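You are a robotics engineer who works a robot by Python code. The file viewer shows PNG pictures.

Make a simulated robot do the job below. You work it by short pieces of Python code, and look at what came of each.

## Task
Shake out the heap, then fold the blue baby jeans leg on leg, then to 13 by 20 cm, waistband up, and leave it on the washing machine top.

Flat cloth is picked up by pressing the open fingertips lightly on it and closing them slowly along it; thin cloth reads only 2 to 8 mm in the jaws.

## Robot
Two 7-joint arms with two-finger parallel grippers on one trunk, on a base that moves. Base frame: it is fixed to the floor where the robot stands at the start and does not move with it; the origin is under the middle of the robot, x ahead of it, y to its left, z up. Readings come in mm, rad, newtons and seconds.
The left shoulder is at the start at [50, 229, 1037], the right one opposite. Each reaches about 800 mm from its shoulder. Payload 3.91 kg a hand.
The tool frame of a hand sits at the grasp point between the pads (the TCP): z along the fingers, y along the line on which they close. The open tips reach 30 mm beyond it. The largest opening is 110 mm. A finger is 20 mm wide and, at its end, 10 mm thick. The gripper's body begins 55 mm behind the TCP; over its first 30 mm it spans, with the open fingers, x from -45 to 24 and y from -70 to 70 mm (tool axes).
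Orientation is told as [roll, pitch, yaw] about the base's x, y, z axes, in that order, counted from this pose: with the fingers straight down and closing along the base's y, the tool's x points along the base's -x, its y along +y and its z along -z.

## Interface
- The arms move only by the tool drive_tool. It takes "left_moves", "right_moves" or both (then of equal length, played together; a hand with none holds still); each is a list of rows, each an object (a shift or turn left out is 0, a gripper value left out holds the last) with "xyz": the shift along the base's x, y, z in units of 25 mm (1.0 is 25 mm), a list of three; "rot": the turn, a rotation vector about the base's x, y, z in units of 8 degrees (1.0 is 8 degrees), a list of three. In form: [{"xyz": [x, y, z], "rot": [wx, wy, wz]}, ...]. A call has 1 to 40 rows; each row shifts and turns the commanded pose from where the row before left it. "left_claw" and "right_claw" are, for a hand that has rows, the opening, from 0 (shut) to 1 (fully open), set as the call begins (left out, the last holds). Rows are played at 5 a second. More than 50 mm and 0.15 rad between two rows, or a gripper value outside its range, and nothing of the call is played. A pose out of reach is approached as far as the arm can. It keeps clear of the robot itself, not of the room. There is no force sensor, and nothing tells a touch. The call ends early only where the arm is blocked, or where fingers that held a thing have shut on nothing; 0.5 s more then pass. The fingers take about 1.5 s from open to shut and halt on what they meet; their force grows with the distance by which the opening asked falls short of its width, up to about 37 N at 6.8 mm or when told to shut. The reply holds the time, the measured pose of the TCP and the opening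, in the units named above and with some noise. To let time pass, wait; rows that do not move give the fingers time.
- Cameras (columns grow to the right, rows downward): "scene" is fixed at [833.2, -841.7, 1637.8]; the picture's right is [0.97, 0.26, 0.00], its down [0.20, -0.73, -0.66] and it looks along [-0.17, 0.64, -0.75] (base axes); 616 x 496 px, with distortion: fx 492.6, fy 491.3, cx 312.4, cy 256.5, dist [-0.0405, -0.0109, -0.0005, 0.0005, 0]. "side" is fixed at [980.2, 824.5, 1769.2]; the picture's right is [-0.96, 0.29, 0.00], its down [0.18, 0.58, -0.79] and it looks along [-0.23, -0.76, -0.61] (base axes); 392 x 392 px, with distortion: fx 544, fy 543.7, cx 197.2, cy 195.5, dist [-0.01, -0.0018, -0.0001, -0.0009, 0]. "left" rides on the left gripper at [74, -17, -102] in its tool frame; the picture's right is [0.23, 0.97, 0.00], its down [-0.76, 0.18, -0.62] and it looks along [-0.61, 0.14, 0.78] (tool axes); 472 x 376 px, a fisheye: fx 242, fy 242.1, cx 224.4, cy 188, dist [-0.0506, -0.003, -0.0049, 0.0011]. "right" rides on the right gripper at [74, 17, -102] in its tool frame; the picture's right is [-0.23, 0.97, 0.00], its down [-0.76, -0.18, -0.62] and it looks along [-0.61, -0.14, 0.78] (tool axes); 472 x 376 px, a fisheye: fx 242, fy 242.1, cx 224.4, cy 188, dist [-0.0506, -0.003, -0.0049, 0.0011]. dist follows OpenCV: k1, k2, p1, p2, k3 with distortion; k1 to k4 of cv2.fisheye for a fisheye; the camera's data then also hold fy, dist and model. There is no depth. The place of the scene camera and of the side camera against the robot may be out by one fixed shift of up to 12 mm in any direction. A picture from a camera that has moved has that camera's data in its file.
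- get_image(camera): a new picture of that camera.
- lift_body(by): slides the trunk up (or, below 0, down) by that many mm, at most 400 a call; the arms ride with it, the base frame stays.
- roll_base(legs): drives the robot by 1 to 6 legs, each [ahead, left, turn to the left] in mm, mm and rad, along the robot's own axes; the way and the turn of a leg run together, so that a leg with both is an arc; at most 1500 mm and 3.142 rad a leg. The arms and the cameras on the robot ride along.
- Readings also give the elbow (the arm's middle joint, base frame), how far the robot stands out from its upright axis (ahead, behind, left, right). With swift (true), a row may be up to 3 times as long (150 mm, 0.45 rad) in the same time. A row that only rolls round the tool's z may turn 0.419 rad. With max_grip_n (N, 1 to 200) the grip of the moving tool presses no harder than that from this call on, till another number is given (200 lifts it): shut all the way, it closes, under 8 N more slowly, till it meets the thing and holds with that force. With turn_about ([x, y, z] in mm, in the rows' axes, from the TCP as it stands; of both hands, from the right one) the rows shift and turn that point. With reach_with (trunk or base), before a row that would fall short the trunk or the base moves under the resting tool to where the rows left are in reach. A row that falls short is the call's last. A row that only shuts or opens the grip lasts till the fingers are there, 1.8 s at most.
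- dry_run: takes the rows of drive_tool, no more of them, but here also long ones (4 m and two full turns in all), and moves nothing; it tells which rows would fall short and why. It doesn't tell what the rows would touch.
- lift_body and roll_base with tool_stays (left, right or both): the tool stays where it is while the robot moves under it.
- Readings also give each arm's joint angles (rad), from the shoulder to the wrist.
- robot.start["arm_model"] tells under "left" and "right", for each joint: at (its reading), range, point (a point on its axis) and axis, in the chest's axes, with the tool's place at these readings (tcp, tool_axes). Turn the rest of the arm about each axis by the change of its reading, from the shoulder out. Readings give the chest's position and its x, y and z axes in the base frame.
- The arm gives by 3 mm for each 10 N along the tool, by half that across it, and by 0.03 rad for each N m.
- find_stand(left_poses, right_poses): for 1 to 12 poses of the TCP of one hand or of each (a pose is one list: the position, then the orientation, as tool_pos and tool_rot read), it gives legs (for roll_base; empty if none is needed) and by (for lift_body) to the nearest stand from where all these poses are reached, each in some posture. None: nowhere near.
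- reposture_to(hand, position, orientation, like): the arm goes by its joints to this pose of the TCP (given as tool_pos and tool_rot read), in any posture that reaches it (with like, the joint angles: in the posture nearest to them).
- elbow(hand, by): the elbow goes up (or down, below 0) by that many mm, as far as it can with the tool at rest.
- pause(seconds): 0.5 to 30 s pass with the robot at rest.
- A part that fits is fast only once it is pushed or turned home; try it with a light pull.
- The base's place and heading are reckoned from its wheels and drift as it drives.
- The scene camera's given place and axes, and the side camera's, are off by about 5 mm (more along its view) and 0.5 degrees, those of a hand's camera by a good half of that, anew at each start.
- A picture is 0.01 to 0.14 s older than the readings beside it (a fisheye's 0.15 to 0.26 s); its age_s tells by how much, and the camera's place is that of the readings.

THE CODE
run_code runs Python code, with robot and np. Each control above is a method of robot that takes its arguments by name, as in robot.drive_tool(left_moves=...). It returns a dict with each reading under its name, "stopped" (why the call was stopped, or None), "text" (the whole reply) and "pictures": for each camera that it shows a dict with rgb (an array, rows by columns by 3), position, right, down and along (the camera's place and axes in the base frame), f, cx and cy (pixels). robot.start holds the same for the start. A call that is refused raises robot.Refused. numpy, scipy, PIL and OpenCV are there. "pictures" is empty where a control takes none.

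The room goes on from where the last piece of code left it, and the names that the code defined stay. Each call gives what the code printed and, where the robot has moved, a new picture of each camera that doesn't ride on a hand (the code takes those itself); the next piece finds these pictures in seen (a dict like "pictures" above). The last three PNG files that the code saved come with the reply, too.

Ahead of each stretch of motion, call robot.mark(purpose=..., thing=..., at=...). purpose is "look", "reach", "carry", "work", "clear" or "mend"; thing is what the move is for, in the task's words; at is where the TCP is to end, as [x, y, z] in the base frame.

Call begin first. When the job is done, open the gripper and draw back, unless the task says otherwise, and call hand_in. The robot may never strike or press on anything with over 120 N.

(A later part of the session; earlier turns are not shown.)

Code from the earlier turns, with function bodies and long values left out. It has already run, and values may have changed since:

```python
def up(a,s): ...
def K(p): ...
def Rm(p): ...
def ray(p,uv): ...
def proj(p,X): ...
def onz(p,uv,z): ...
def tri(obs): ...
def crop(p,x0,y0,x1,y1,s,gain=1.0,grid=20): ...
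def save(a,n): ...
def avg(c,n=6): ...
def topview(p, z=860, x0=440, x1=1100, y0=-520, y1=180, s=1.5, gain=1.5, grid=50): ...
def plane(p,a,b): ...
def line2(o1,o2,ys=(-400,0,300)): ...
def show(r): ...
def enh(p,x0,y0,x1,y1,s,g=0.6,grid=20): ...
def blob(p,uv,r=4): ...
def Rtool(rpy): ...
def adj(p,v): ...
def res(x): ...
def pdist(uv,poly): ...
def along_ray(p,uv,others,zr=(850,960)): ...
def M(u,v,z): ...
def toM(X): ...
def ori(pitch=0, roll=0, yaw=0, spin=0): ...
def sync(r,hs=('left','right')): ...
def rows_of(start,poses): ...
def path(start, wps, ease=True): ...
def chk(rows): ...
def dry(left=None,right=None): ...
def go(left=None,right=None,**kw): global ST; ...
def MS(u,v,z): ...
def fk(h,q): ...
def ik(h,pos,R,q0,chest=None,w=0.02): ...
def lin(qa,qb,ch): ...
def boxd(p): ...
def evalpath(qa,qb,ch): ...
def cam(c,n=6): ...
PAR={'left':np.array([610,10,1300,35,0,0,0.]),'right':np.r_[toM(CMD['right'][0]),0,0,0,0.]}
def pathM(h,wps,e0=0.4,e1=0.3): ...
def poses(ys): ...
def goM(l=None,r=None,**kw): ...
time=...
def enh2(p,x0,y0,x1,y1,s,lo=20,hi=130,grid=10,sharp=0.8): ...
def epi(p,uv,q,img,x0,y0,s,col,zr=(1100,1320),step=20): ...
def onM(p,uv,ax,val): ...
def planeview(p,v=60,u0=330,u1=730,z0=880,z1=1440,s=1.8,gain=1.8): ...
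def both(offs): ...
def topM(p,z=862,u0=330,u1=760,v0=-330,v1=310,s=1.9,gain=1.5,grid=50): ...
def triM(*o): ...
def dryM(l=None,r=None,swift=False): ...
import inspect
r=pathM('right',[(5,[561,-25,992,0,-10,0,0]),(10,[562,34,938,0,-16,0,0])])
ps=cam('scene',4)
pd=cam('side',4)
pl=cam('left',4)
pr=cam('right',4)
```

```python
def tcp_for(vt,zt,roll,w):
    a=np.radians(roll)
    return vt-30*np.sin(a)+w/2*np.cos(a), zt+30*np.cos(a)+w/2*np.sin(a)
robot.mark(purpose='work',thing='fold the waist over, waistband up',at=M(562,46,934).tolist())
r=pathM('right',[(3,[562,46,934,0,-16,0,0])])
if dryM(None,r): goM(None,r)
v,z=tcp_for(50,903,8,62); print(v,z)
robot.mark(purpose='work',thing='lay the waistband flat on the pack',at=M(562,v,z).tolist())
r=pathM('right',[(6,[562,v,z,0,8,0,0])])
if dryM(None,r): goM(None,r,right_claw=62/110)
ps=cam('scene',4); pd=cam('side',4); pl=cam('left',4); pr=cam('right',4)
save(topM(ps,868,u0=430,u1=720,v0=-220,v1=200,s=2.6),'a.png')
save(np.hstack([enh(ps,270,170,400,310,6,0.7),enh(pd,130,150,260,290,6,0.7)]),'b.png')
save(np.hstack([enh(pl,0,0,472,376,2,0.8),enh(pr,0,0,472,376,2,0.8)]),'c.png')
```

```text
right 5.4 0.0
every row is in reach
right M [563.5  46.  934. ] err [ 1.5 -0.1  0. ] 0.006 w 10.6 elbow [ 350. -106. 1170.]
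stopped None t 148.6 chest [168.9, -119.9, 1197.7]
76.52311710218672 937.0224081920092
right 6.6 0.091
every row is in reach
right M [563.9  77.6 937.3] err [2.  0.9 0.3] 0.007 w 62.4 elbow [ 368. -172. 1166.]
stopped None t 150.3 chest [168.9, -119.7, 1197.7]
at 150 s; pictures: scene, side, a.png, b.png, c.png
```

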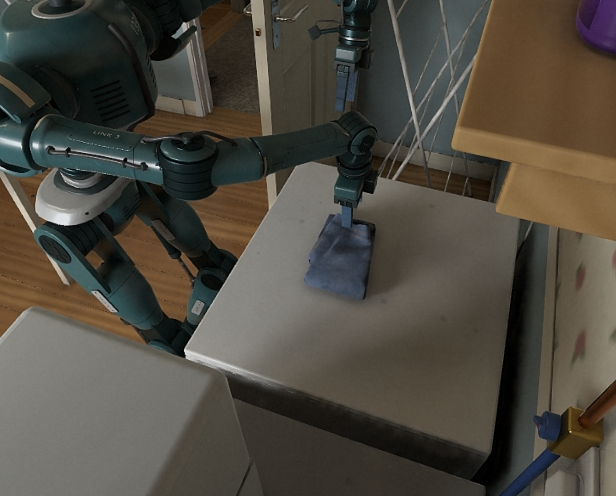

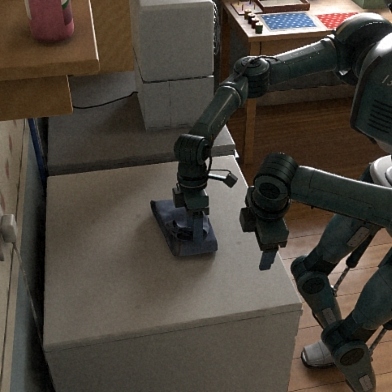

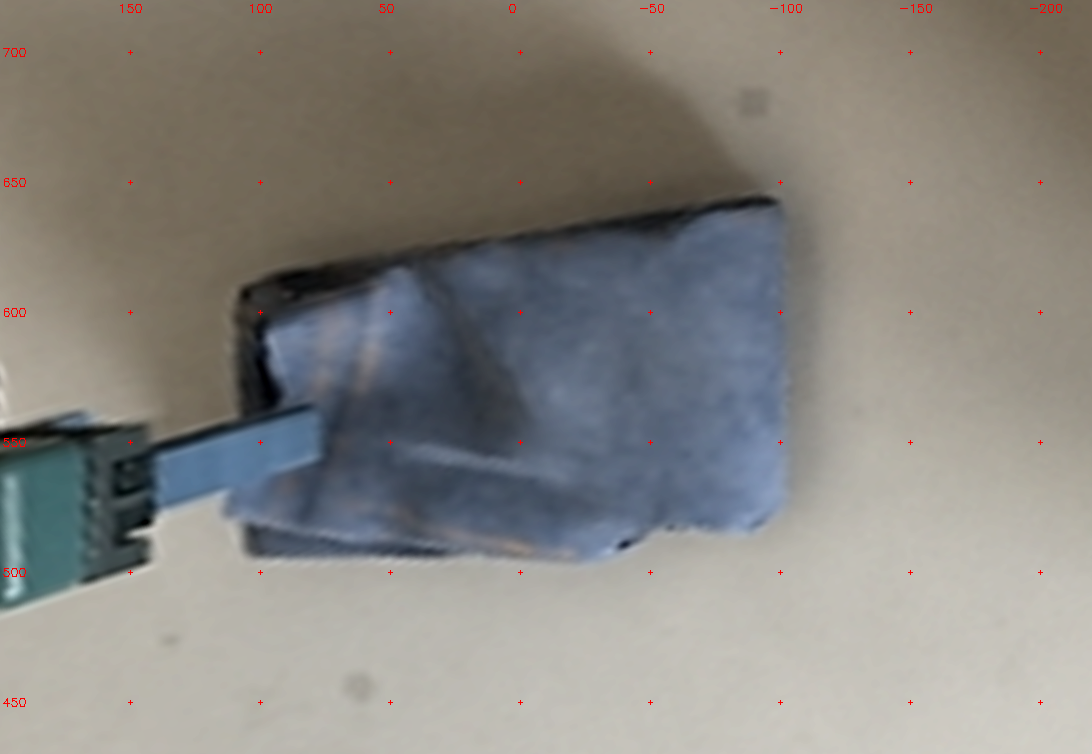

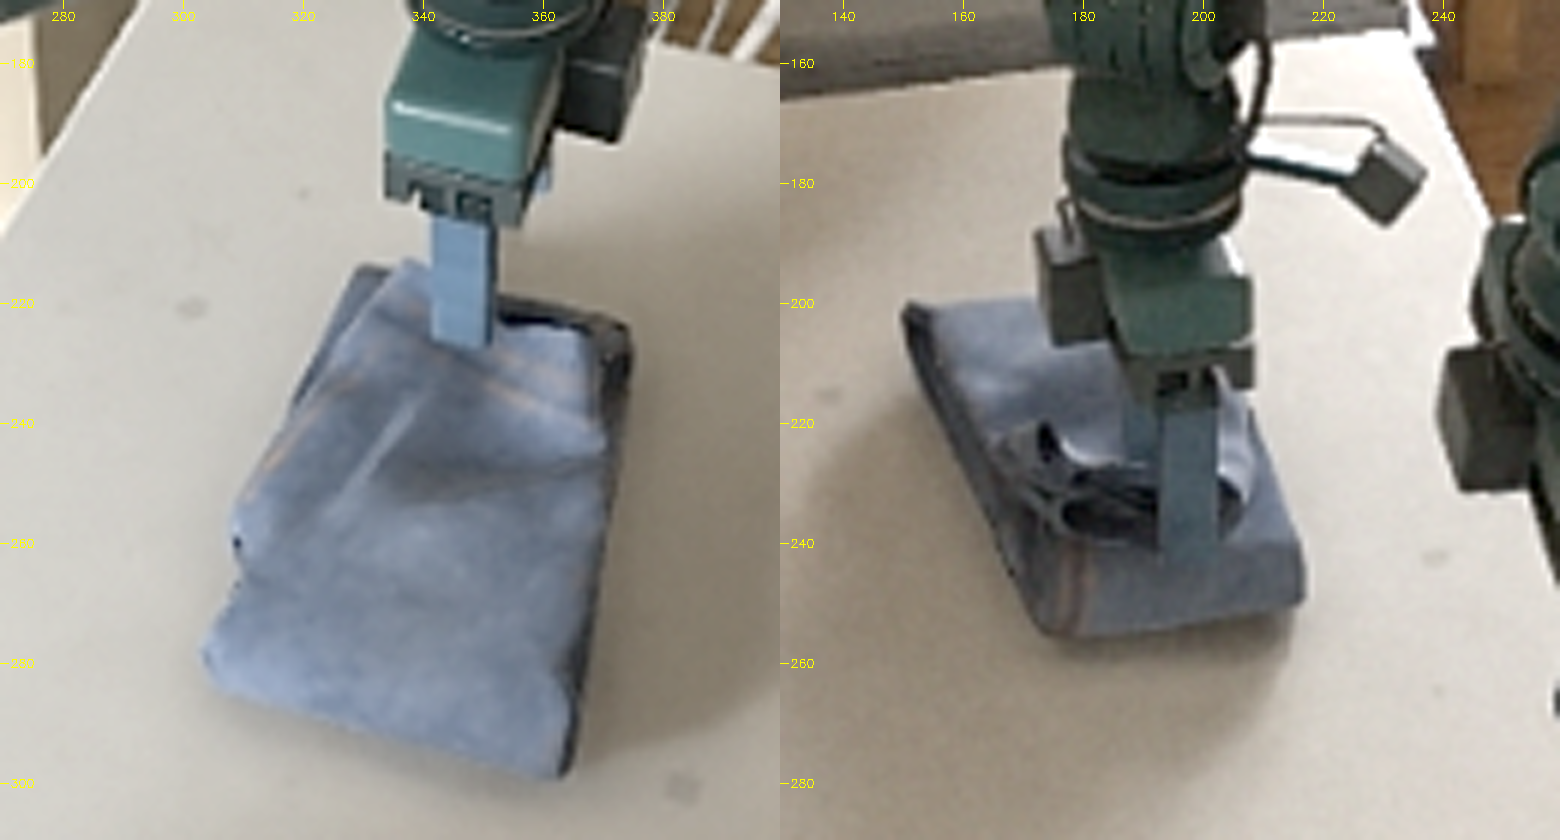

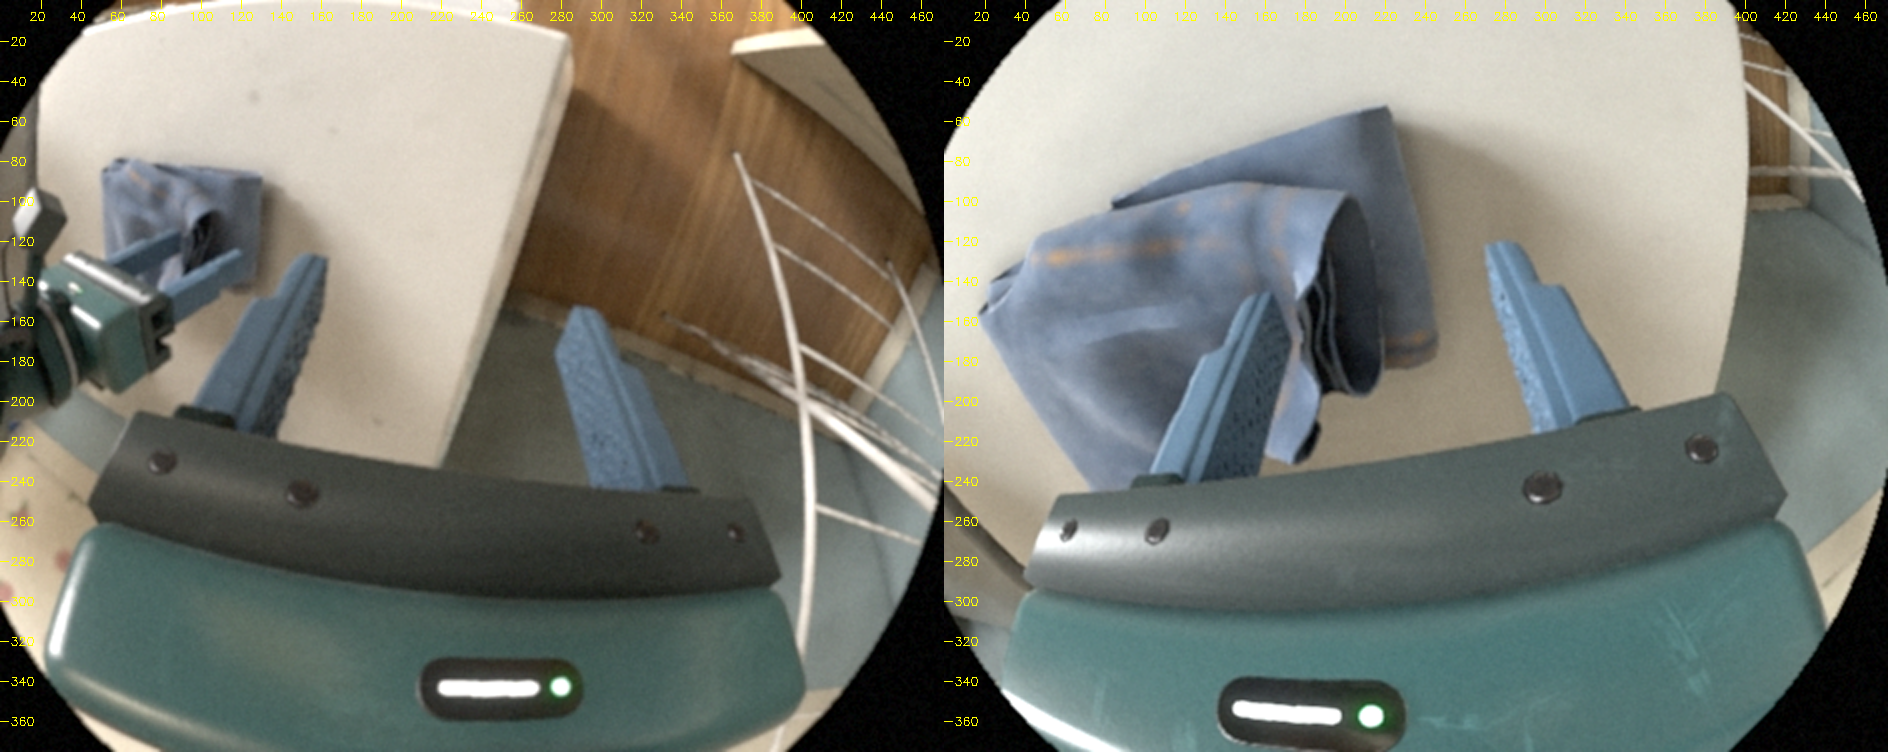

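```python
v1_,z1_=tcp_for(60,893,9,62); v2_,z2_=tcp_for(76,893,10,62)
robot.mark(purpose='work',thing='smooth the waistband flat on the pack',at=M(562,v2_,z2_).tolist())
r=pathM('right',[(2,[562,v1_,z1_,0,9,0,0]),(5,[562,v2_,z2_,0,10,0,0])])
if dryM(None,r): goM(None,r)
ps=cam('scene',4); pd=cam('side',4); pl=cam('left',4); pr=cam('right',4)
save(topM(ps,868,u0=430,u1=720,v0=-220,v1=200,s=2.6),'a.png')
save(np.hstack([enh(ps,270,170,400,310,6,0.7),enh(pd,130,150,260,290,6,0.7)]),'b.png')
save(np.hstack([enh(pl,0,0,472,376,2,0.8),enh(pr,0,0,472,376,2,0.8)]),'c.png')
```

```text
right 6.8 0.01
every row is in reach
right M [563.7 101.9 928.7] err [1.8 0.4 0.8] 0.004 w 62.4 elbow [ 362. -149. 1158.]
stopped None t 151.5 chest [168.9, -119.6, 1197.7]
at 152 s; pictures: scene, side, a.png, b.png, c.png
```

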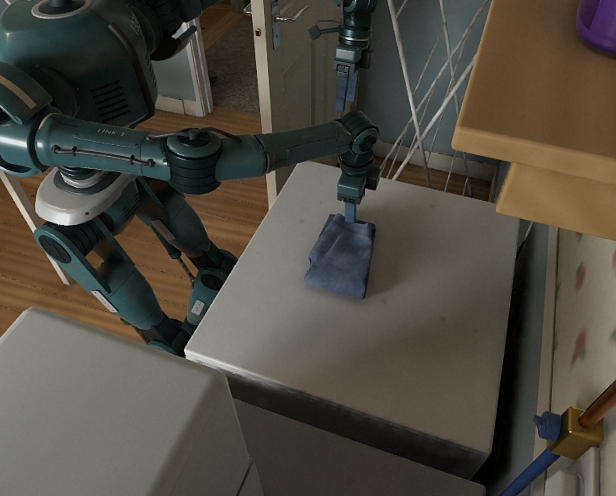

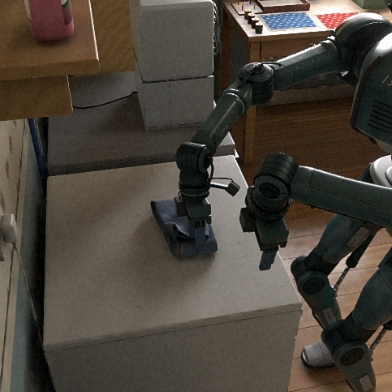

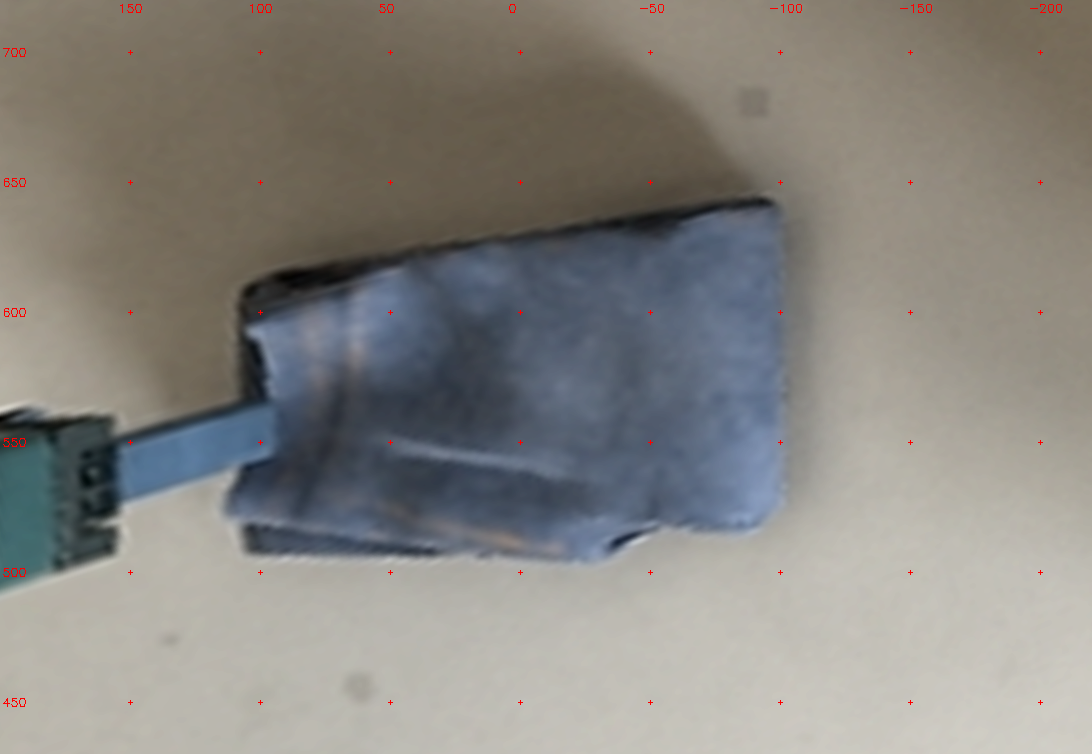

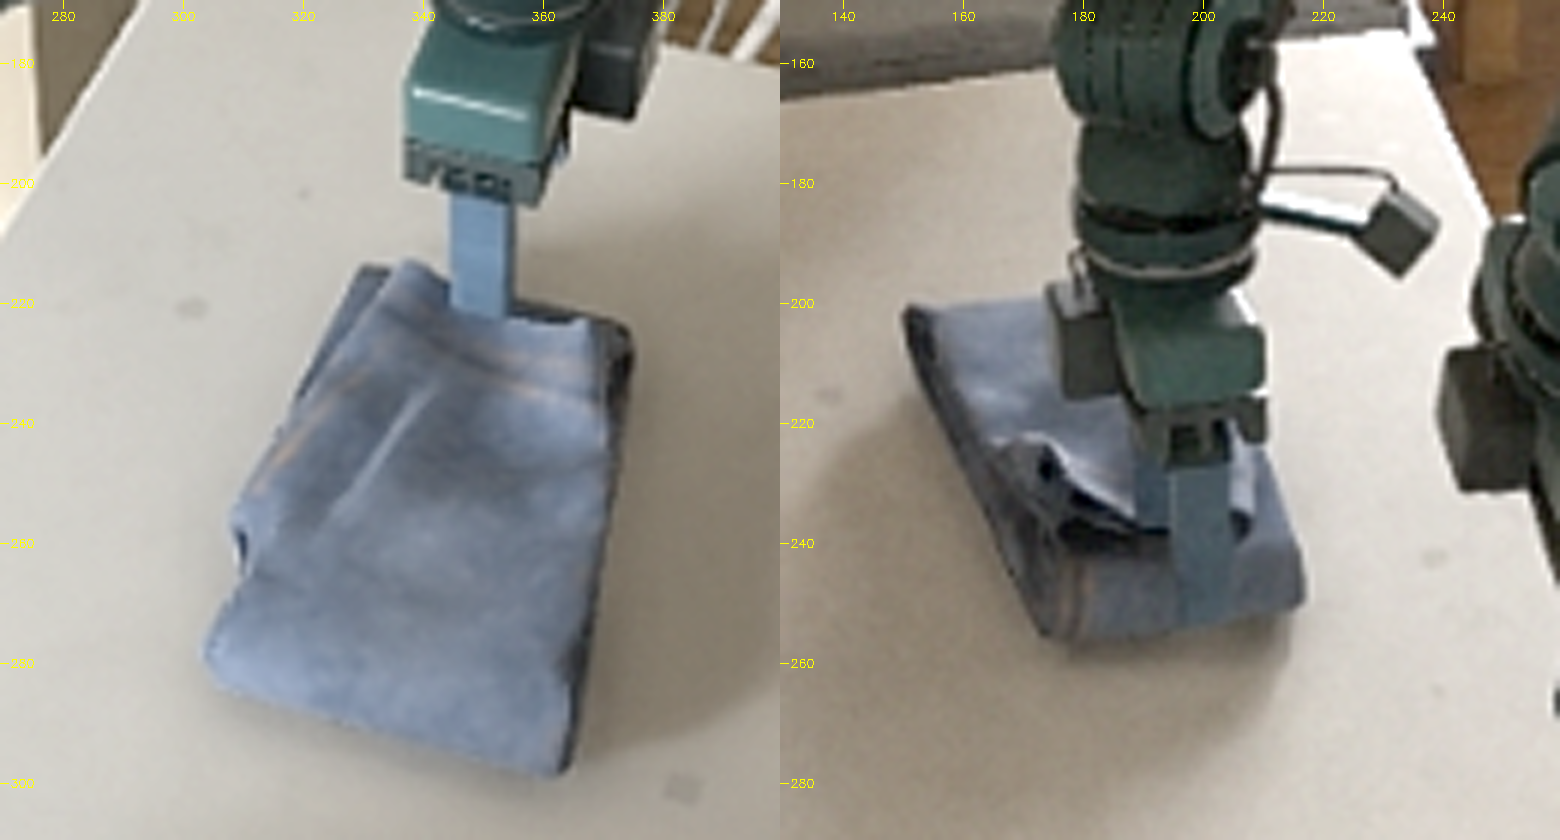

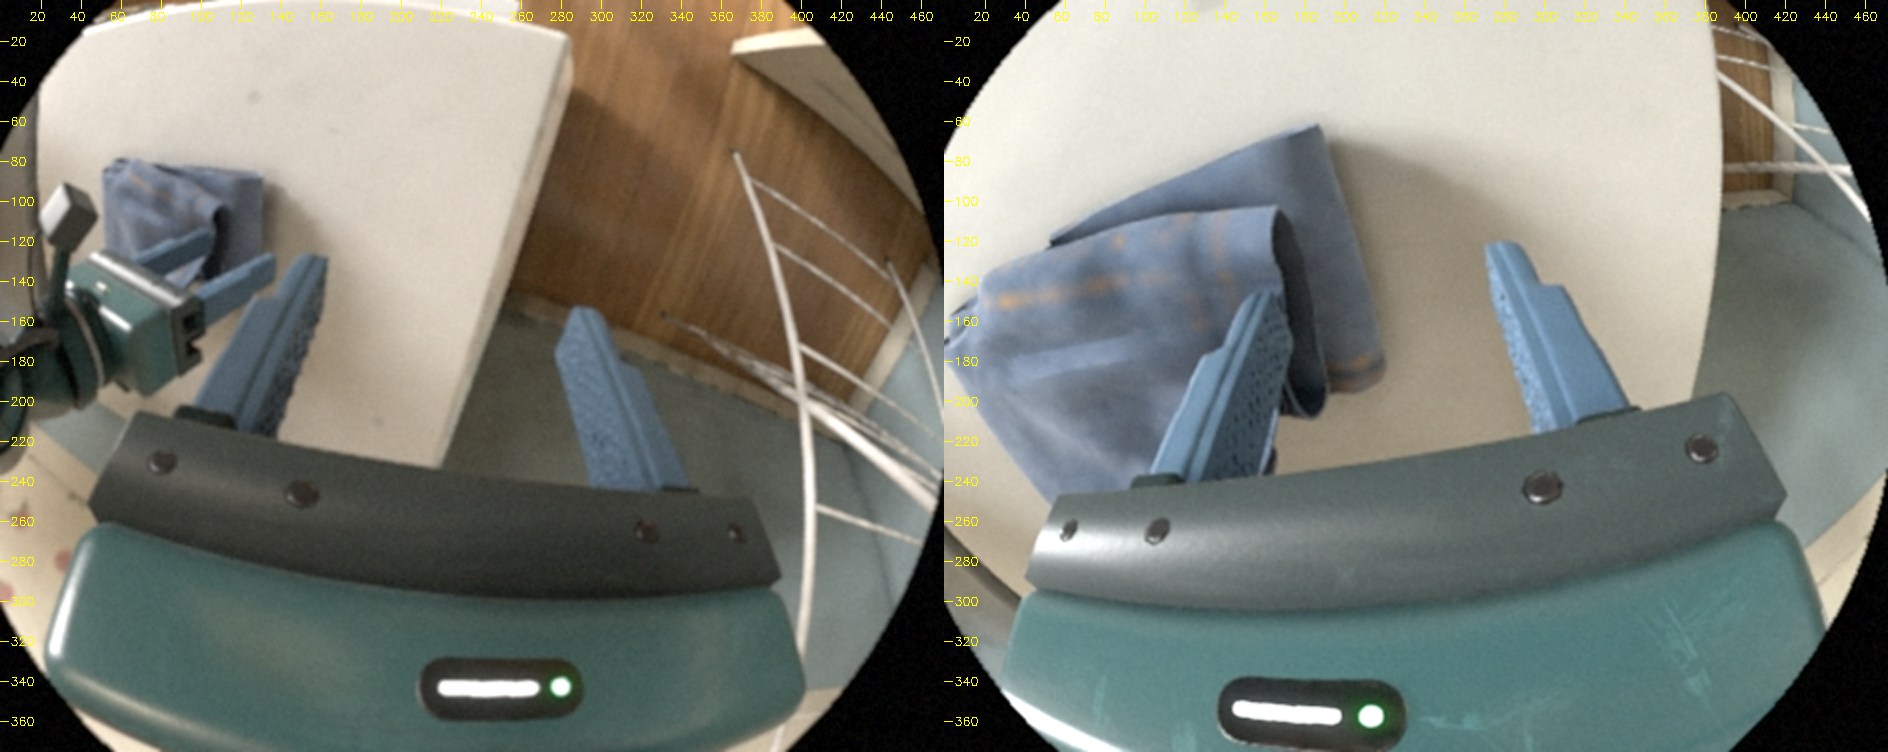

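```python
robot.mark(purpose='clear',thing='blue baby jeans',at=M(545,85,1030).tolist())
r=pathM('right',[(2,[562,103,955,0,10,0,0]),(5,[545,85,1030,0,10,0,0])])
if dryM(None,r): goM(None,r,right_claw=0.7)
time.sleep(1.5)
ps=cam('scene',6); pd=cam('side',6); pl=cam('left',4); pr=cam('right',4)
save(topM(ps,868,u0=430,u1=720,v0=-220,v1=200,s=2.6),'a.png')
save(np.hstack([enh(ps,270,180,400,320,6,0.7),enh(pd,130,150,260,290,6,0.7)]),'b.png')
save(np.hstack([enh(pl,0,0,472,376,2,0.8),enh(pr,0,0,472,376,2,0.8)]),'c.png')
```

```text
right 32.1 0.0
every row is in reach
right M [ 546.9   85.5 1029.4] err [ 1.9  0.3 -0.6] 0.003 w 77.5 elbow [ 371. -192. 1216.]
stopped None t 153.7 chest [168.9, -119.8, 1197.1]
at 154 s; pictures: scene, side, a.png, b.png, c.png
```

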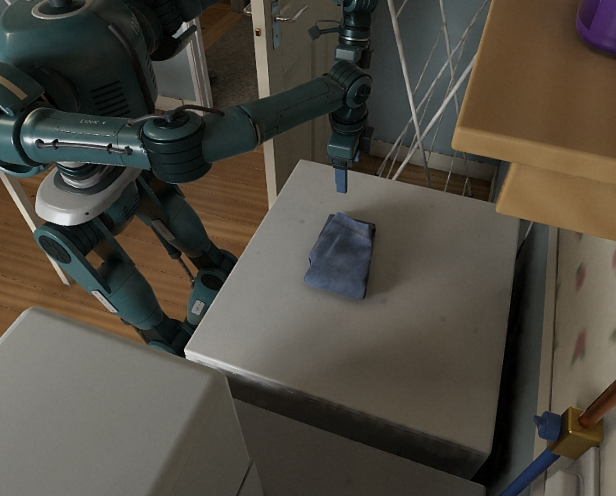

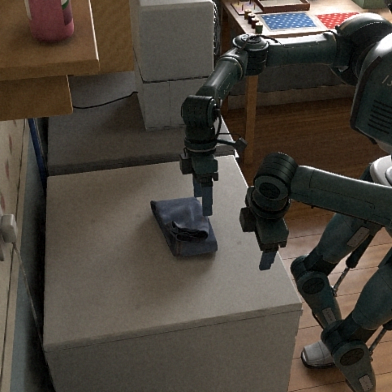

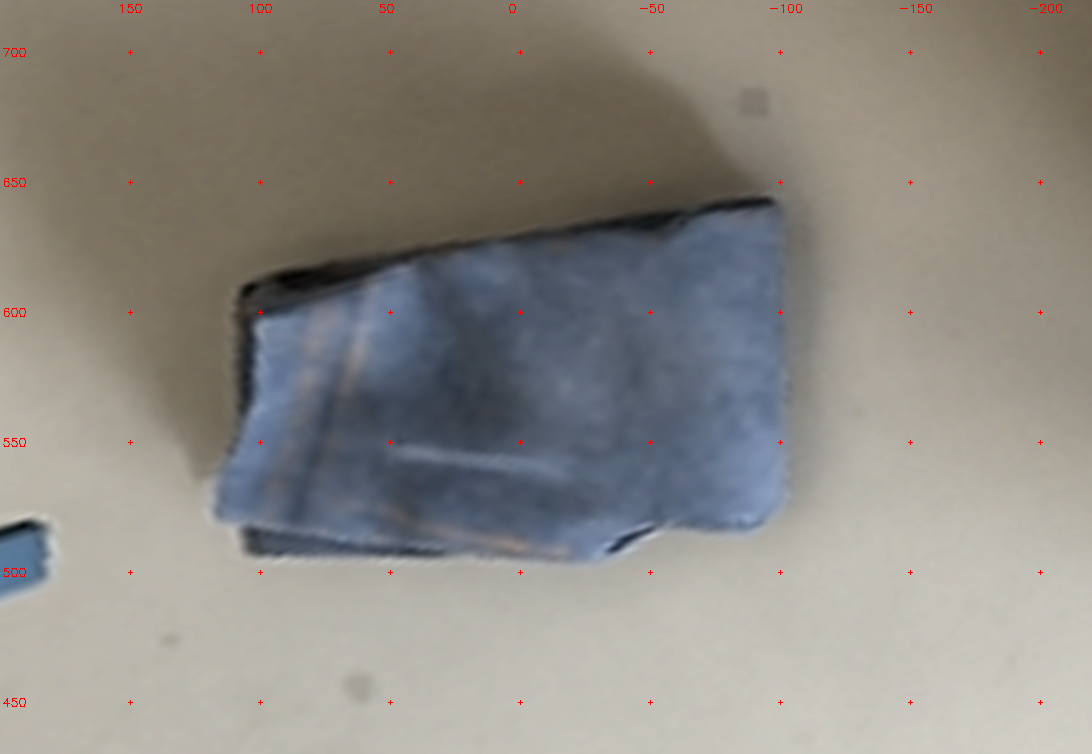

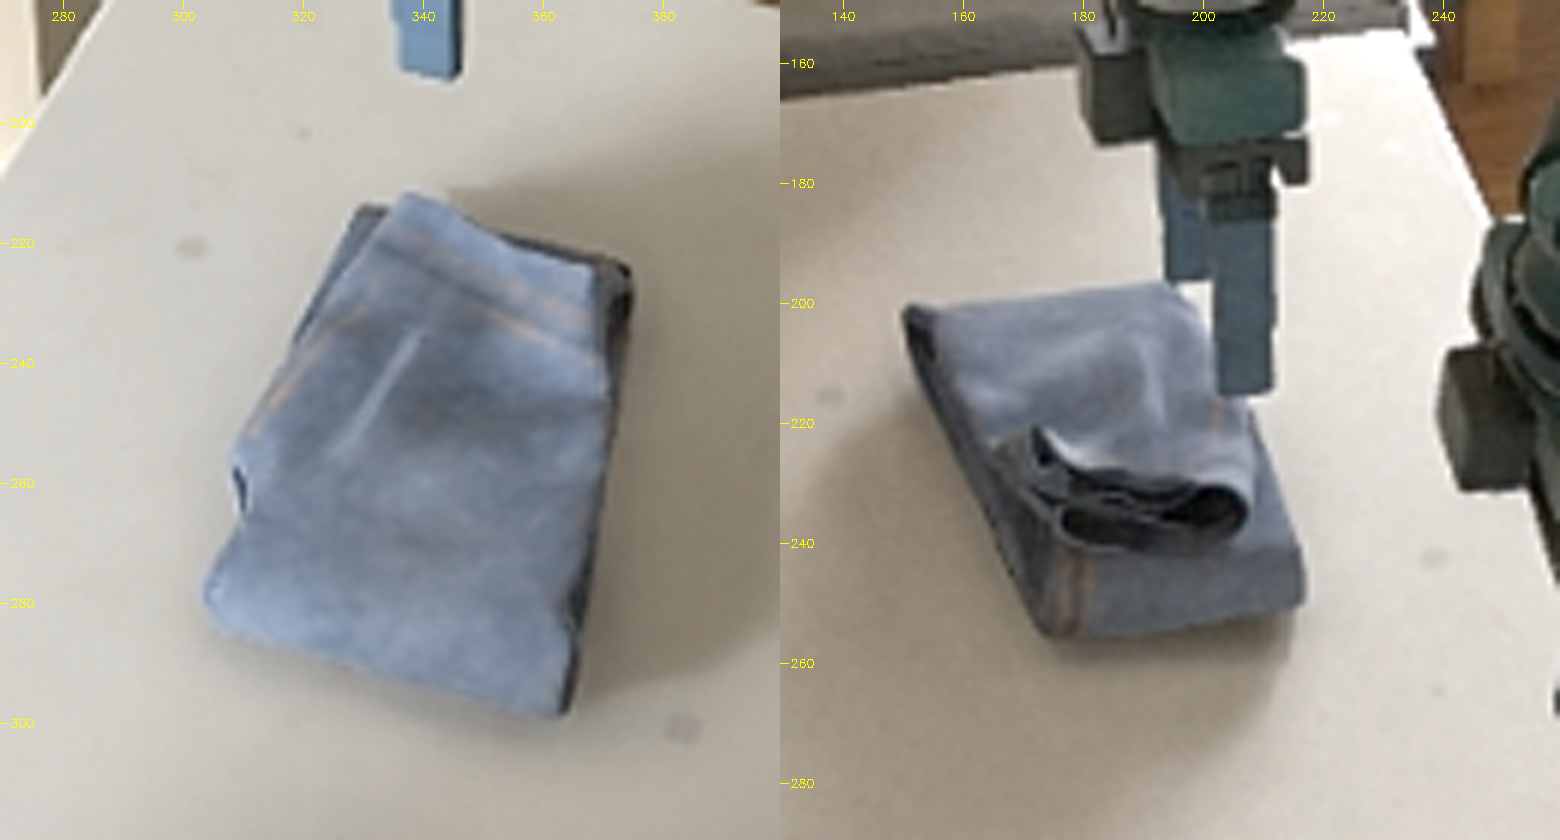

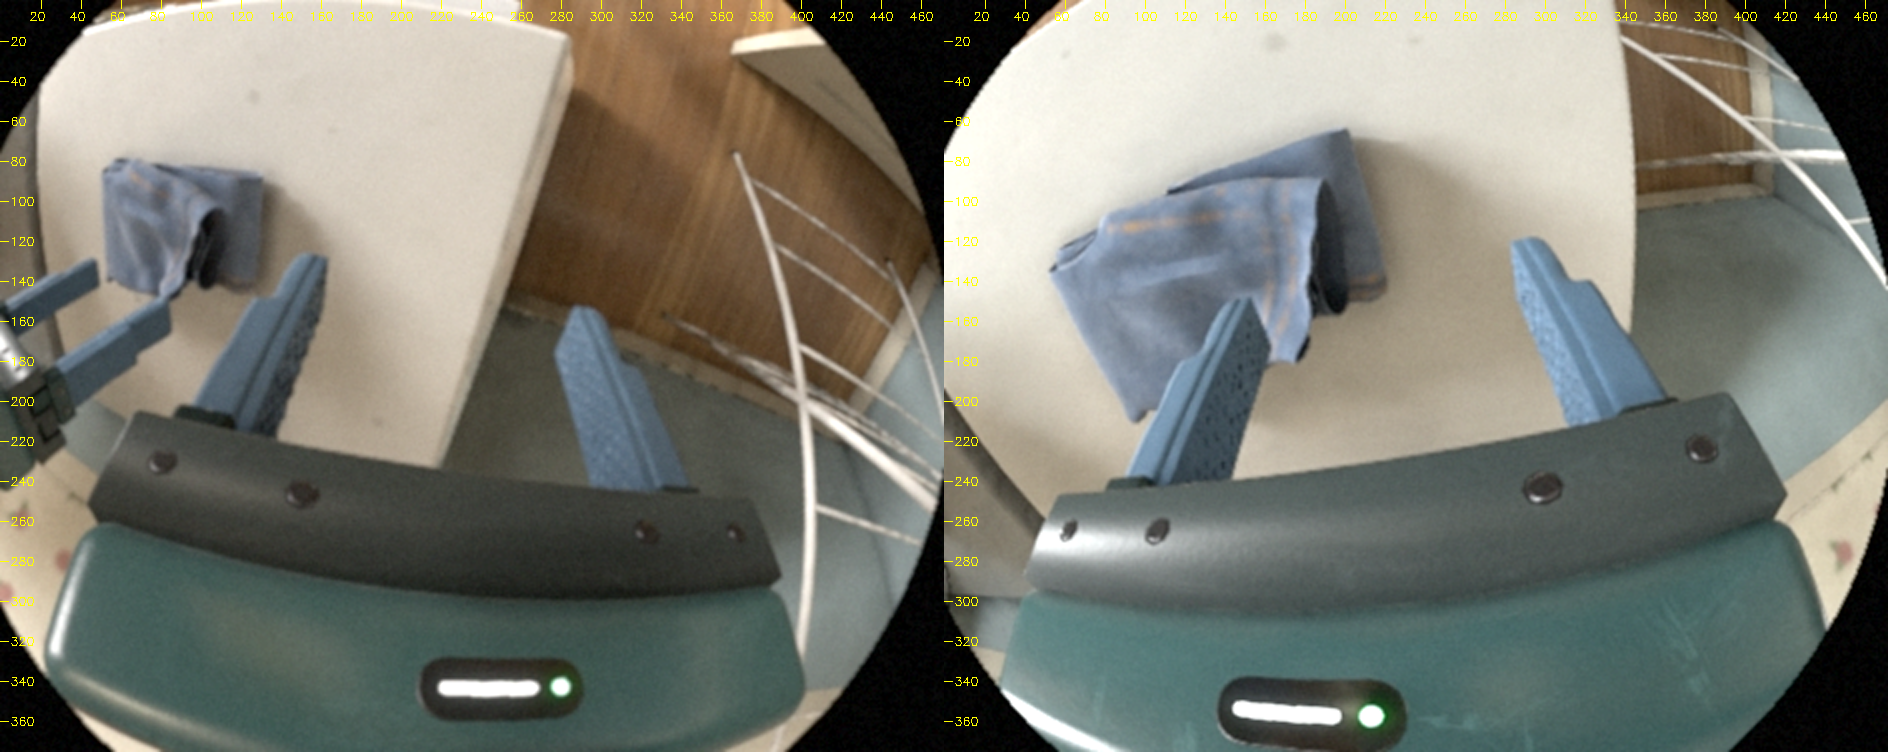

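```python
save(enh(ps,295,200,385,310,9,0.7,10),'a.png')
save(enh(pd,140,185,230,270,11,0.6,10),'b.png')
save(np.hstack([enh(pl,40,60,150,170,8,0.8,10),enh(pr,40,50,240,226,5,0.8,20)]),'c.png')
```

```text
at 154 s; pictures: a.png, b.png, c.png
```

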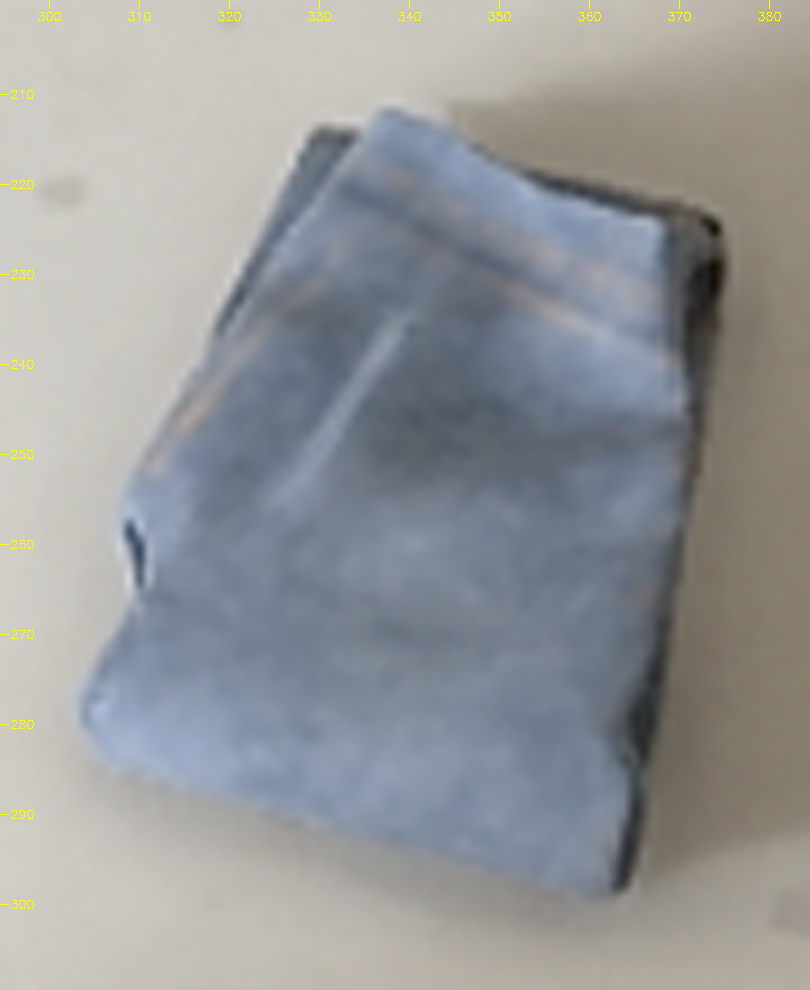

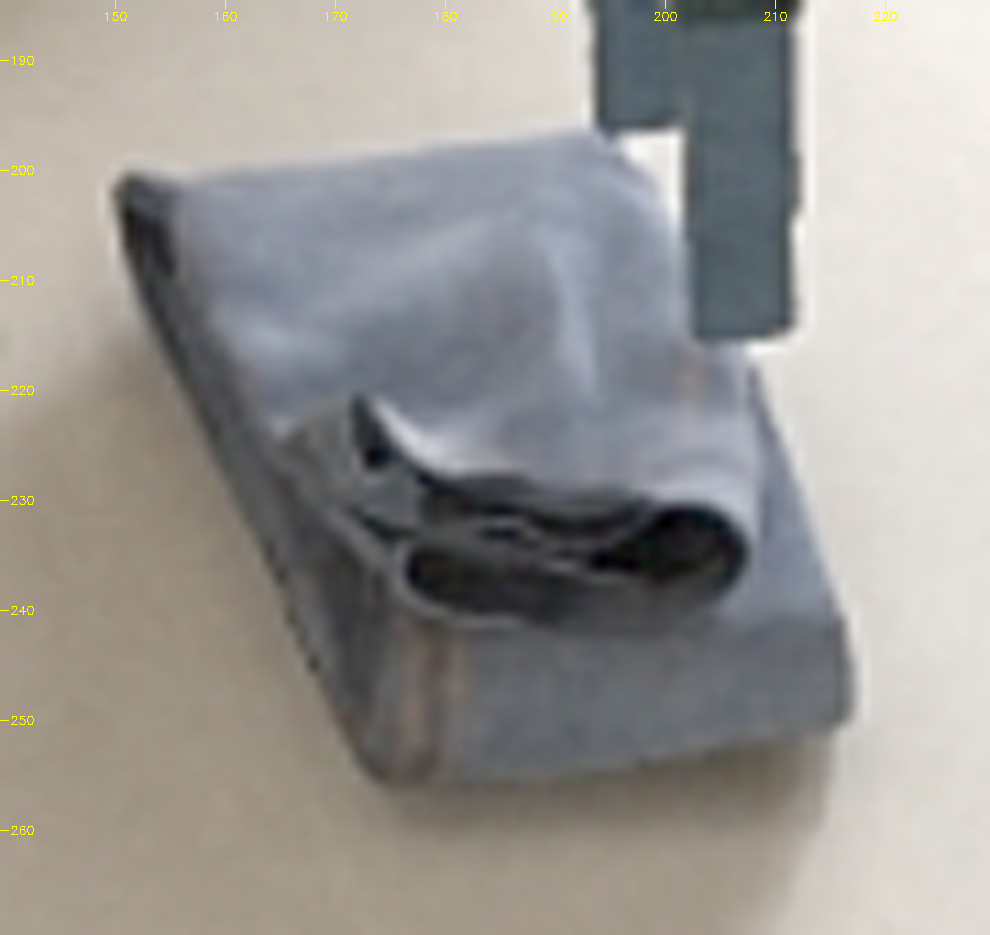

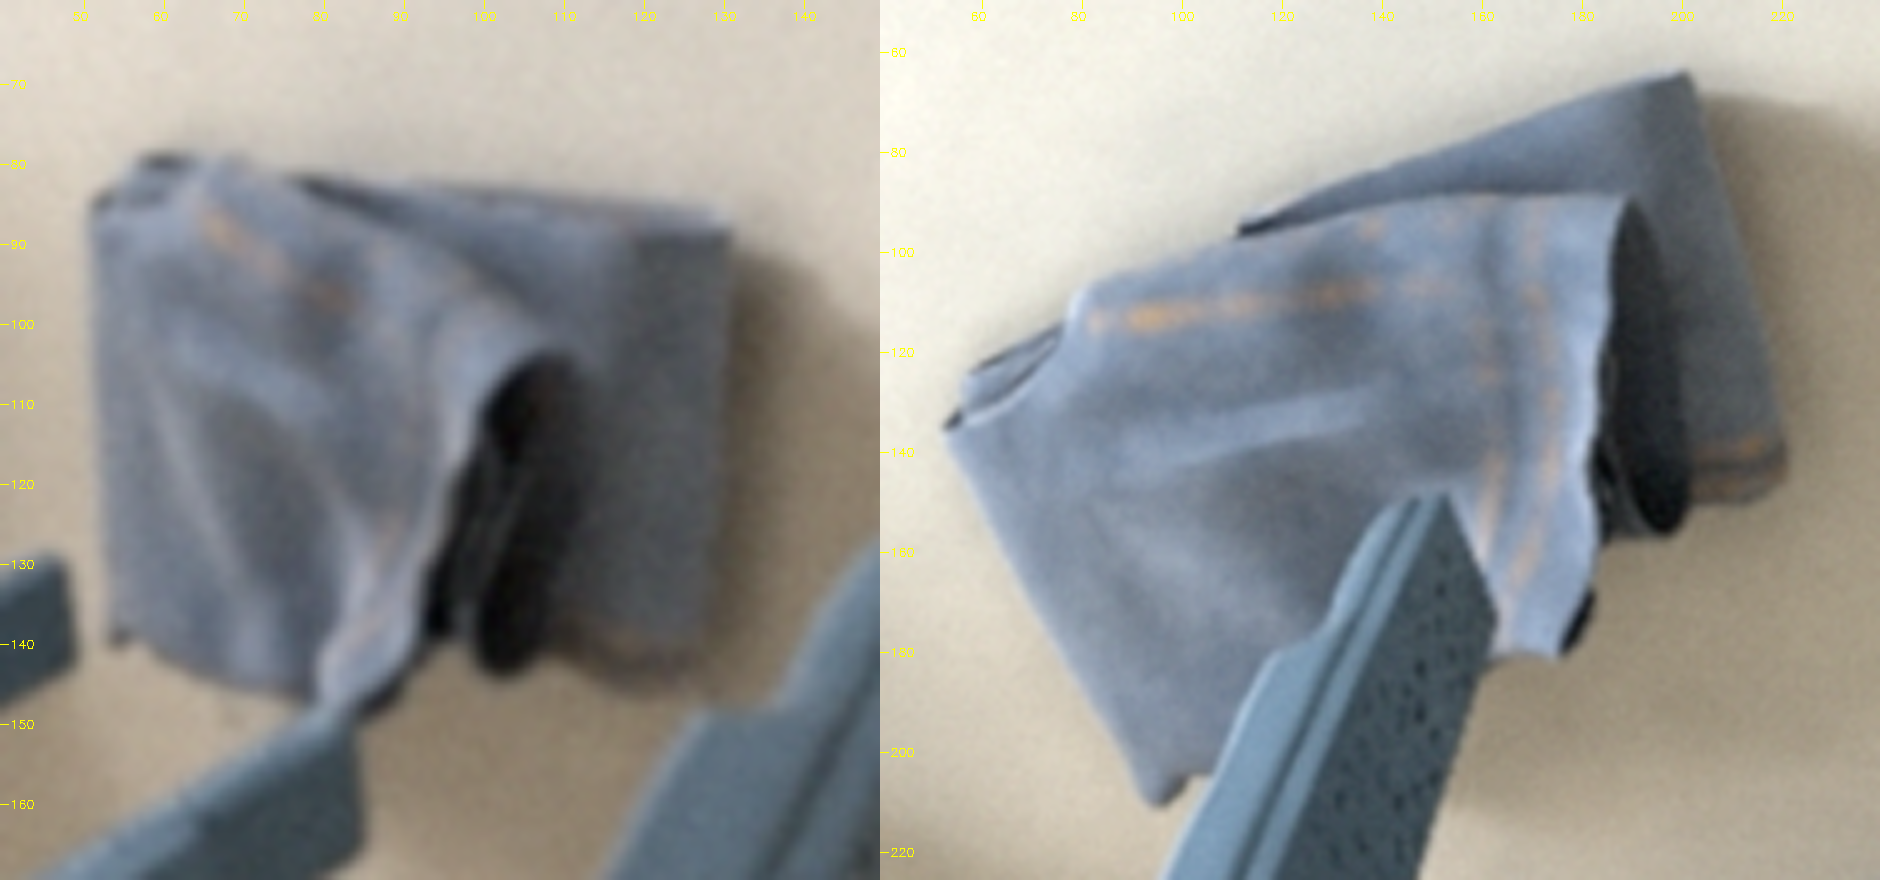

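```python
print('waist far corner', triM((ps,(368,224)),(pd,(172.5,221)),(pr,(176,180))))
print('waist near top', triM((ps,(339,211.5)),(pd,(203,230.3)),(pr,(186,93))))
print('waist mid', triM((ps,(353,220.5)),(pd,(187,228))))
print('far -v corner', triM((ps,(363.5,298)),(pd,(151,201)),(pr,(96,210))))
print('near -v corner', triM((ps,(305,281)),(pr,(53,135)),(pl,(51.5,86))))
print('near +v corner', triM((pd,(217,247)),(pr,(201,64.5)),(pl,(130.5,87))))
print('far +v corner', triM((ps,(374.5,224)),(pd,(174,254)),(pr,(219,147))))
print('near notch', triM((ps,(308.5,256)),(pr,(79,108))))
save(topM(pr,870,u0=430,u1=720,v0=-220,v1=200,s=2.6,gain=1.0),'a.png')
save(topM(pd,865,u0=430,u1=720,v0=-220,v1=200,s=2.6),'b.png')
```

```text
waist far corner (array([606.,  41., 926.]), [2.6, 1.1, 3.2])
waist near top (array([534.,  74., 910.]), [3.1, 7.2, 9.6])
waist mid (array([574.,  57., 913.]), [1.4, 1.4])
far -v corner (array([ 642., -102.,  878.]), [1.8, 2.8, 2.5])
near -v corner (array([ 523., -100.,  877.]), [1.6, 8.4, 7.6])
near +v corner (array([509.,  98., 874.]), [3.3, 3.4, 2.8])
far +v corner (array([612.,  96., 874.]), [3.6, 3.3, 4.4])
near notch (array([505., -43., 882.]), [5.2, 5.2])
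at 154 s; pictures: a.png, b.png
```

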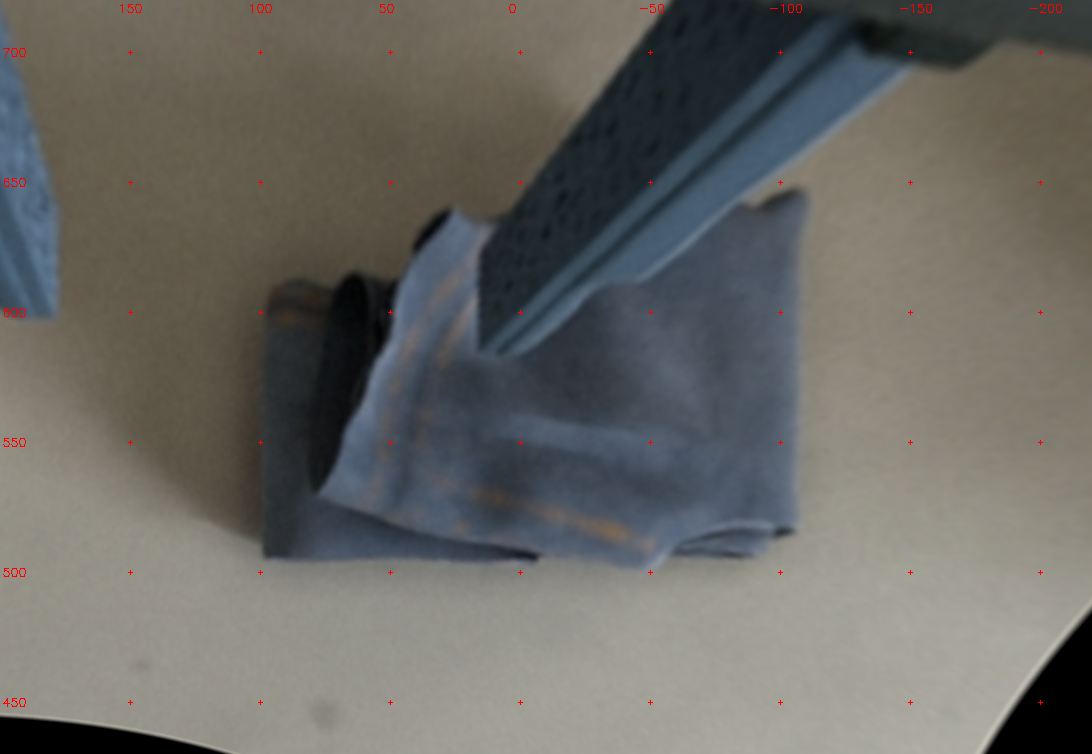

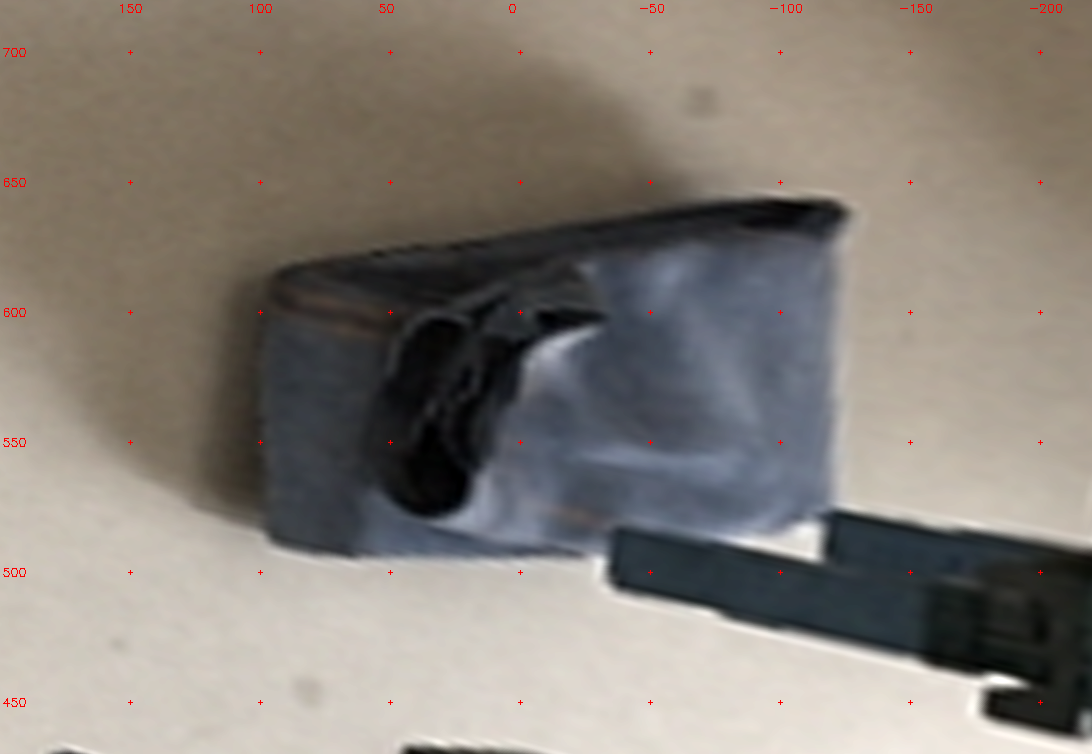

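```python
a=tcp_for(12,925,10,77); b=tcp_for(20,888,10,77); c=tcp_for(54,883,10,77)
robot.mark(purpose='work',thing='smooth the raised waistband corner flat',at=M(596,*c).tolist())
r=pathM('right',[(4,[594,a[0],a[1],0,10,0,0]),(7,[597,b[0],b[1],0,10,0,0]),(12,[596,c[0],c[1],0,10,0,0])])
if dryM(None,r): goM(None,r)
ps=cam('scene',6); pd=cam('side',6); pl=cam('left',4); pr=cam('right',4)
save(topM(ps,868,u0=430,u1=720,v0=-220,v1=200,s=2.6),'a.png')
save(np.hstack([enh(ps,270,180,400,320,6,0.7),enh(pd,130,150,260,290,6,0.7)]),'b.png')
save(np.hstack([enh(pl,0,0,472,376,2,0.8),enh(pr,0,0,472,376,2,0.8)]),'c.png')
```

```text
right 27.9 0.0
every row is in reach
right M [597.9  87.4 918.5] err [ 1.9  0.5 -0.7] 0.005 w 77.5 elbow [ 346. -100. 1151.]
stopped None t 156.8 chest [168.8, -119.8, 1197.1]
at 157 s; pictures: scene, side, a.png, b.png, c.png
```

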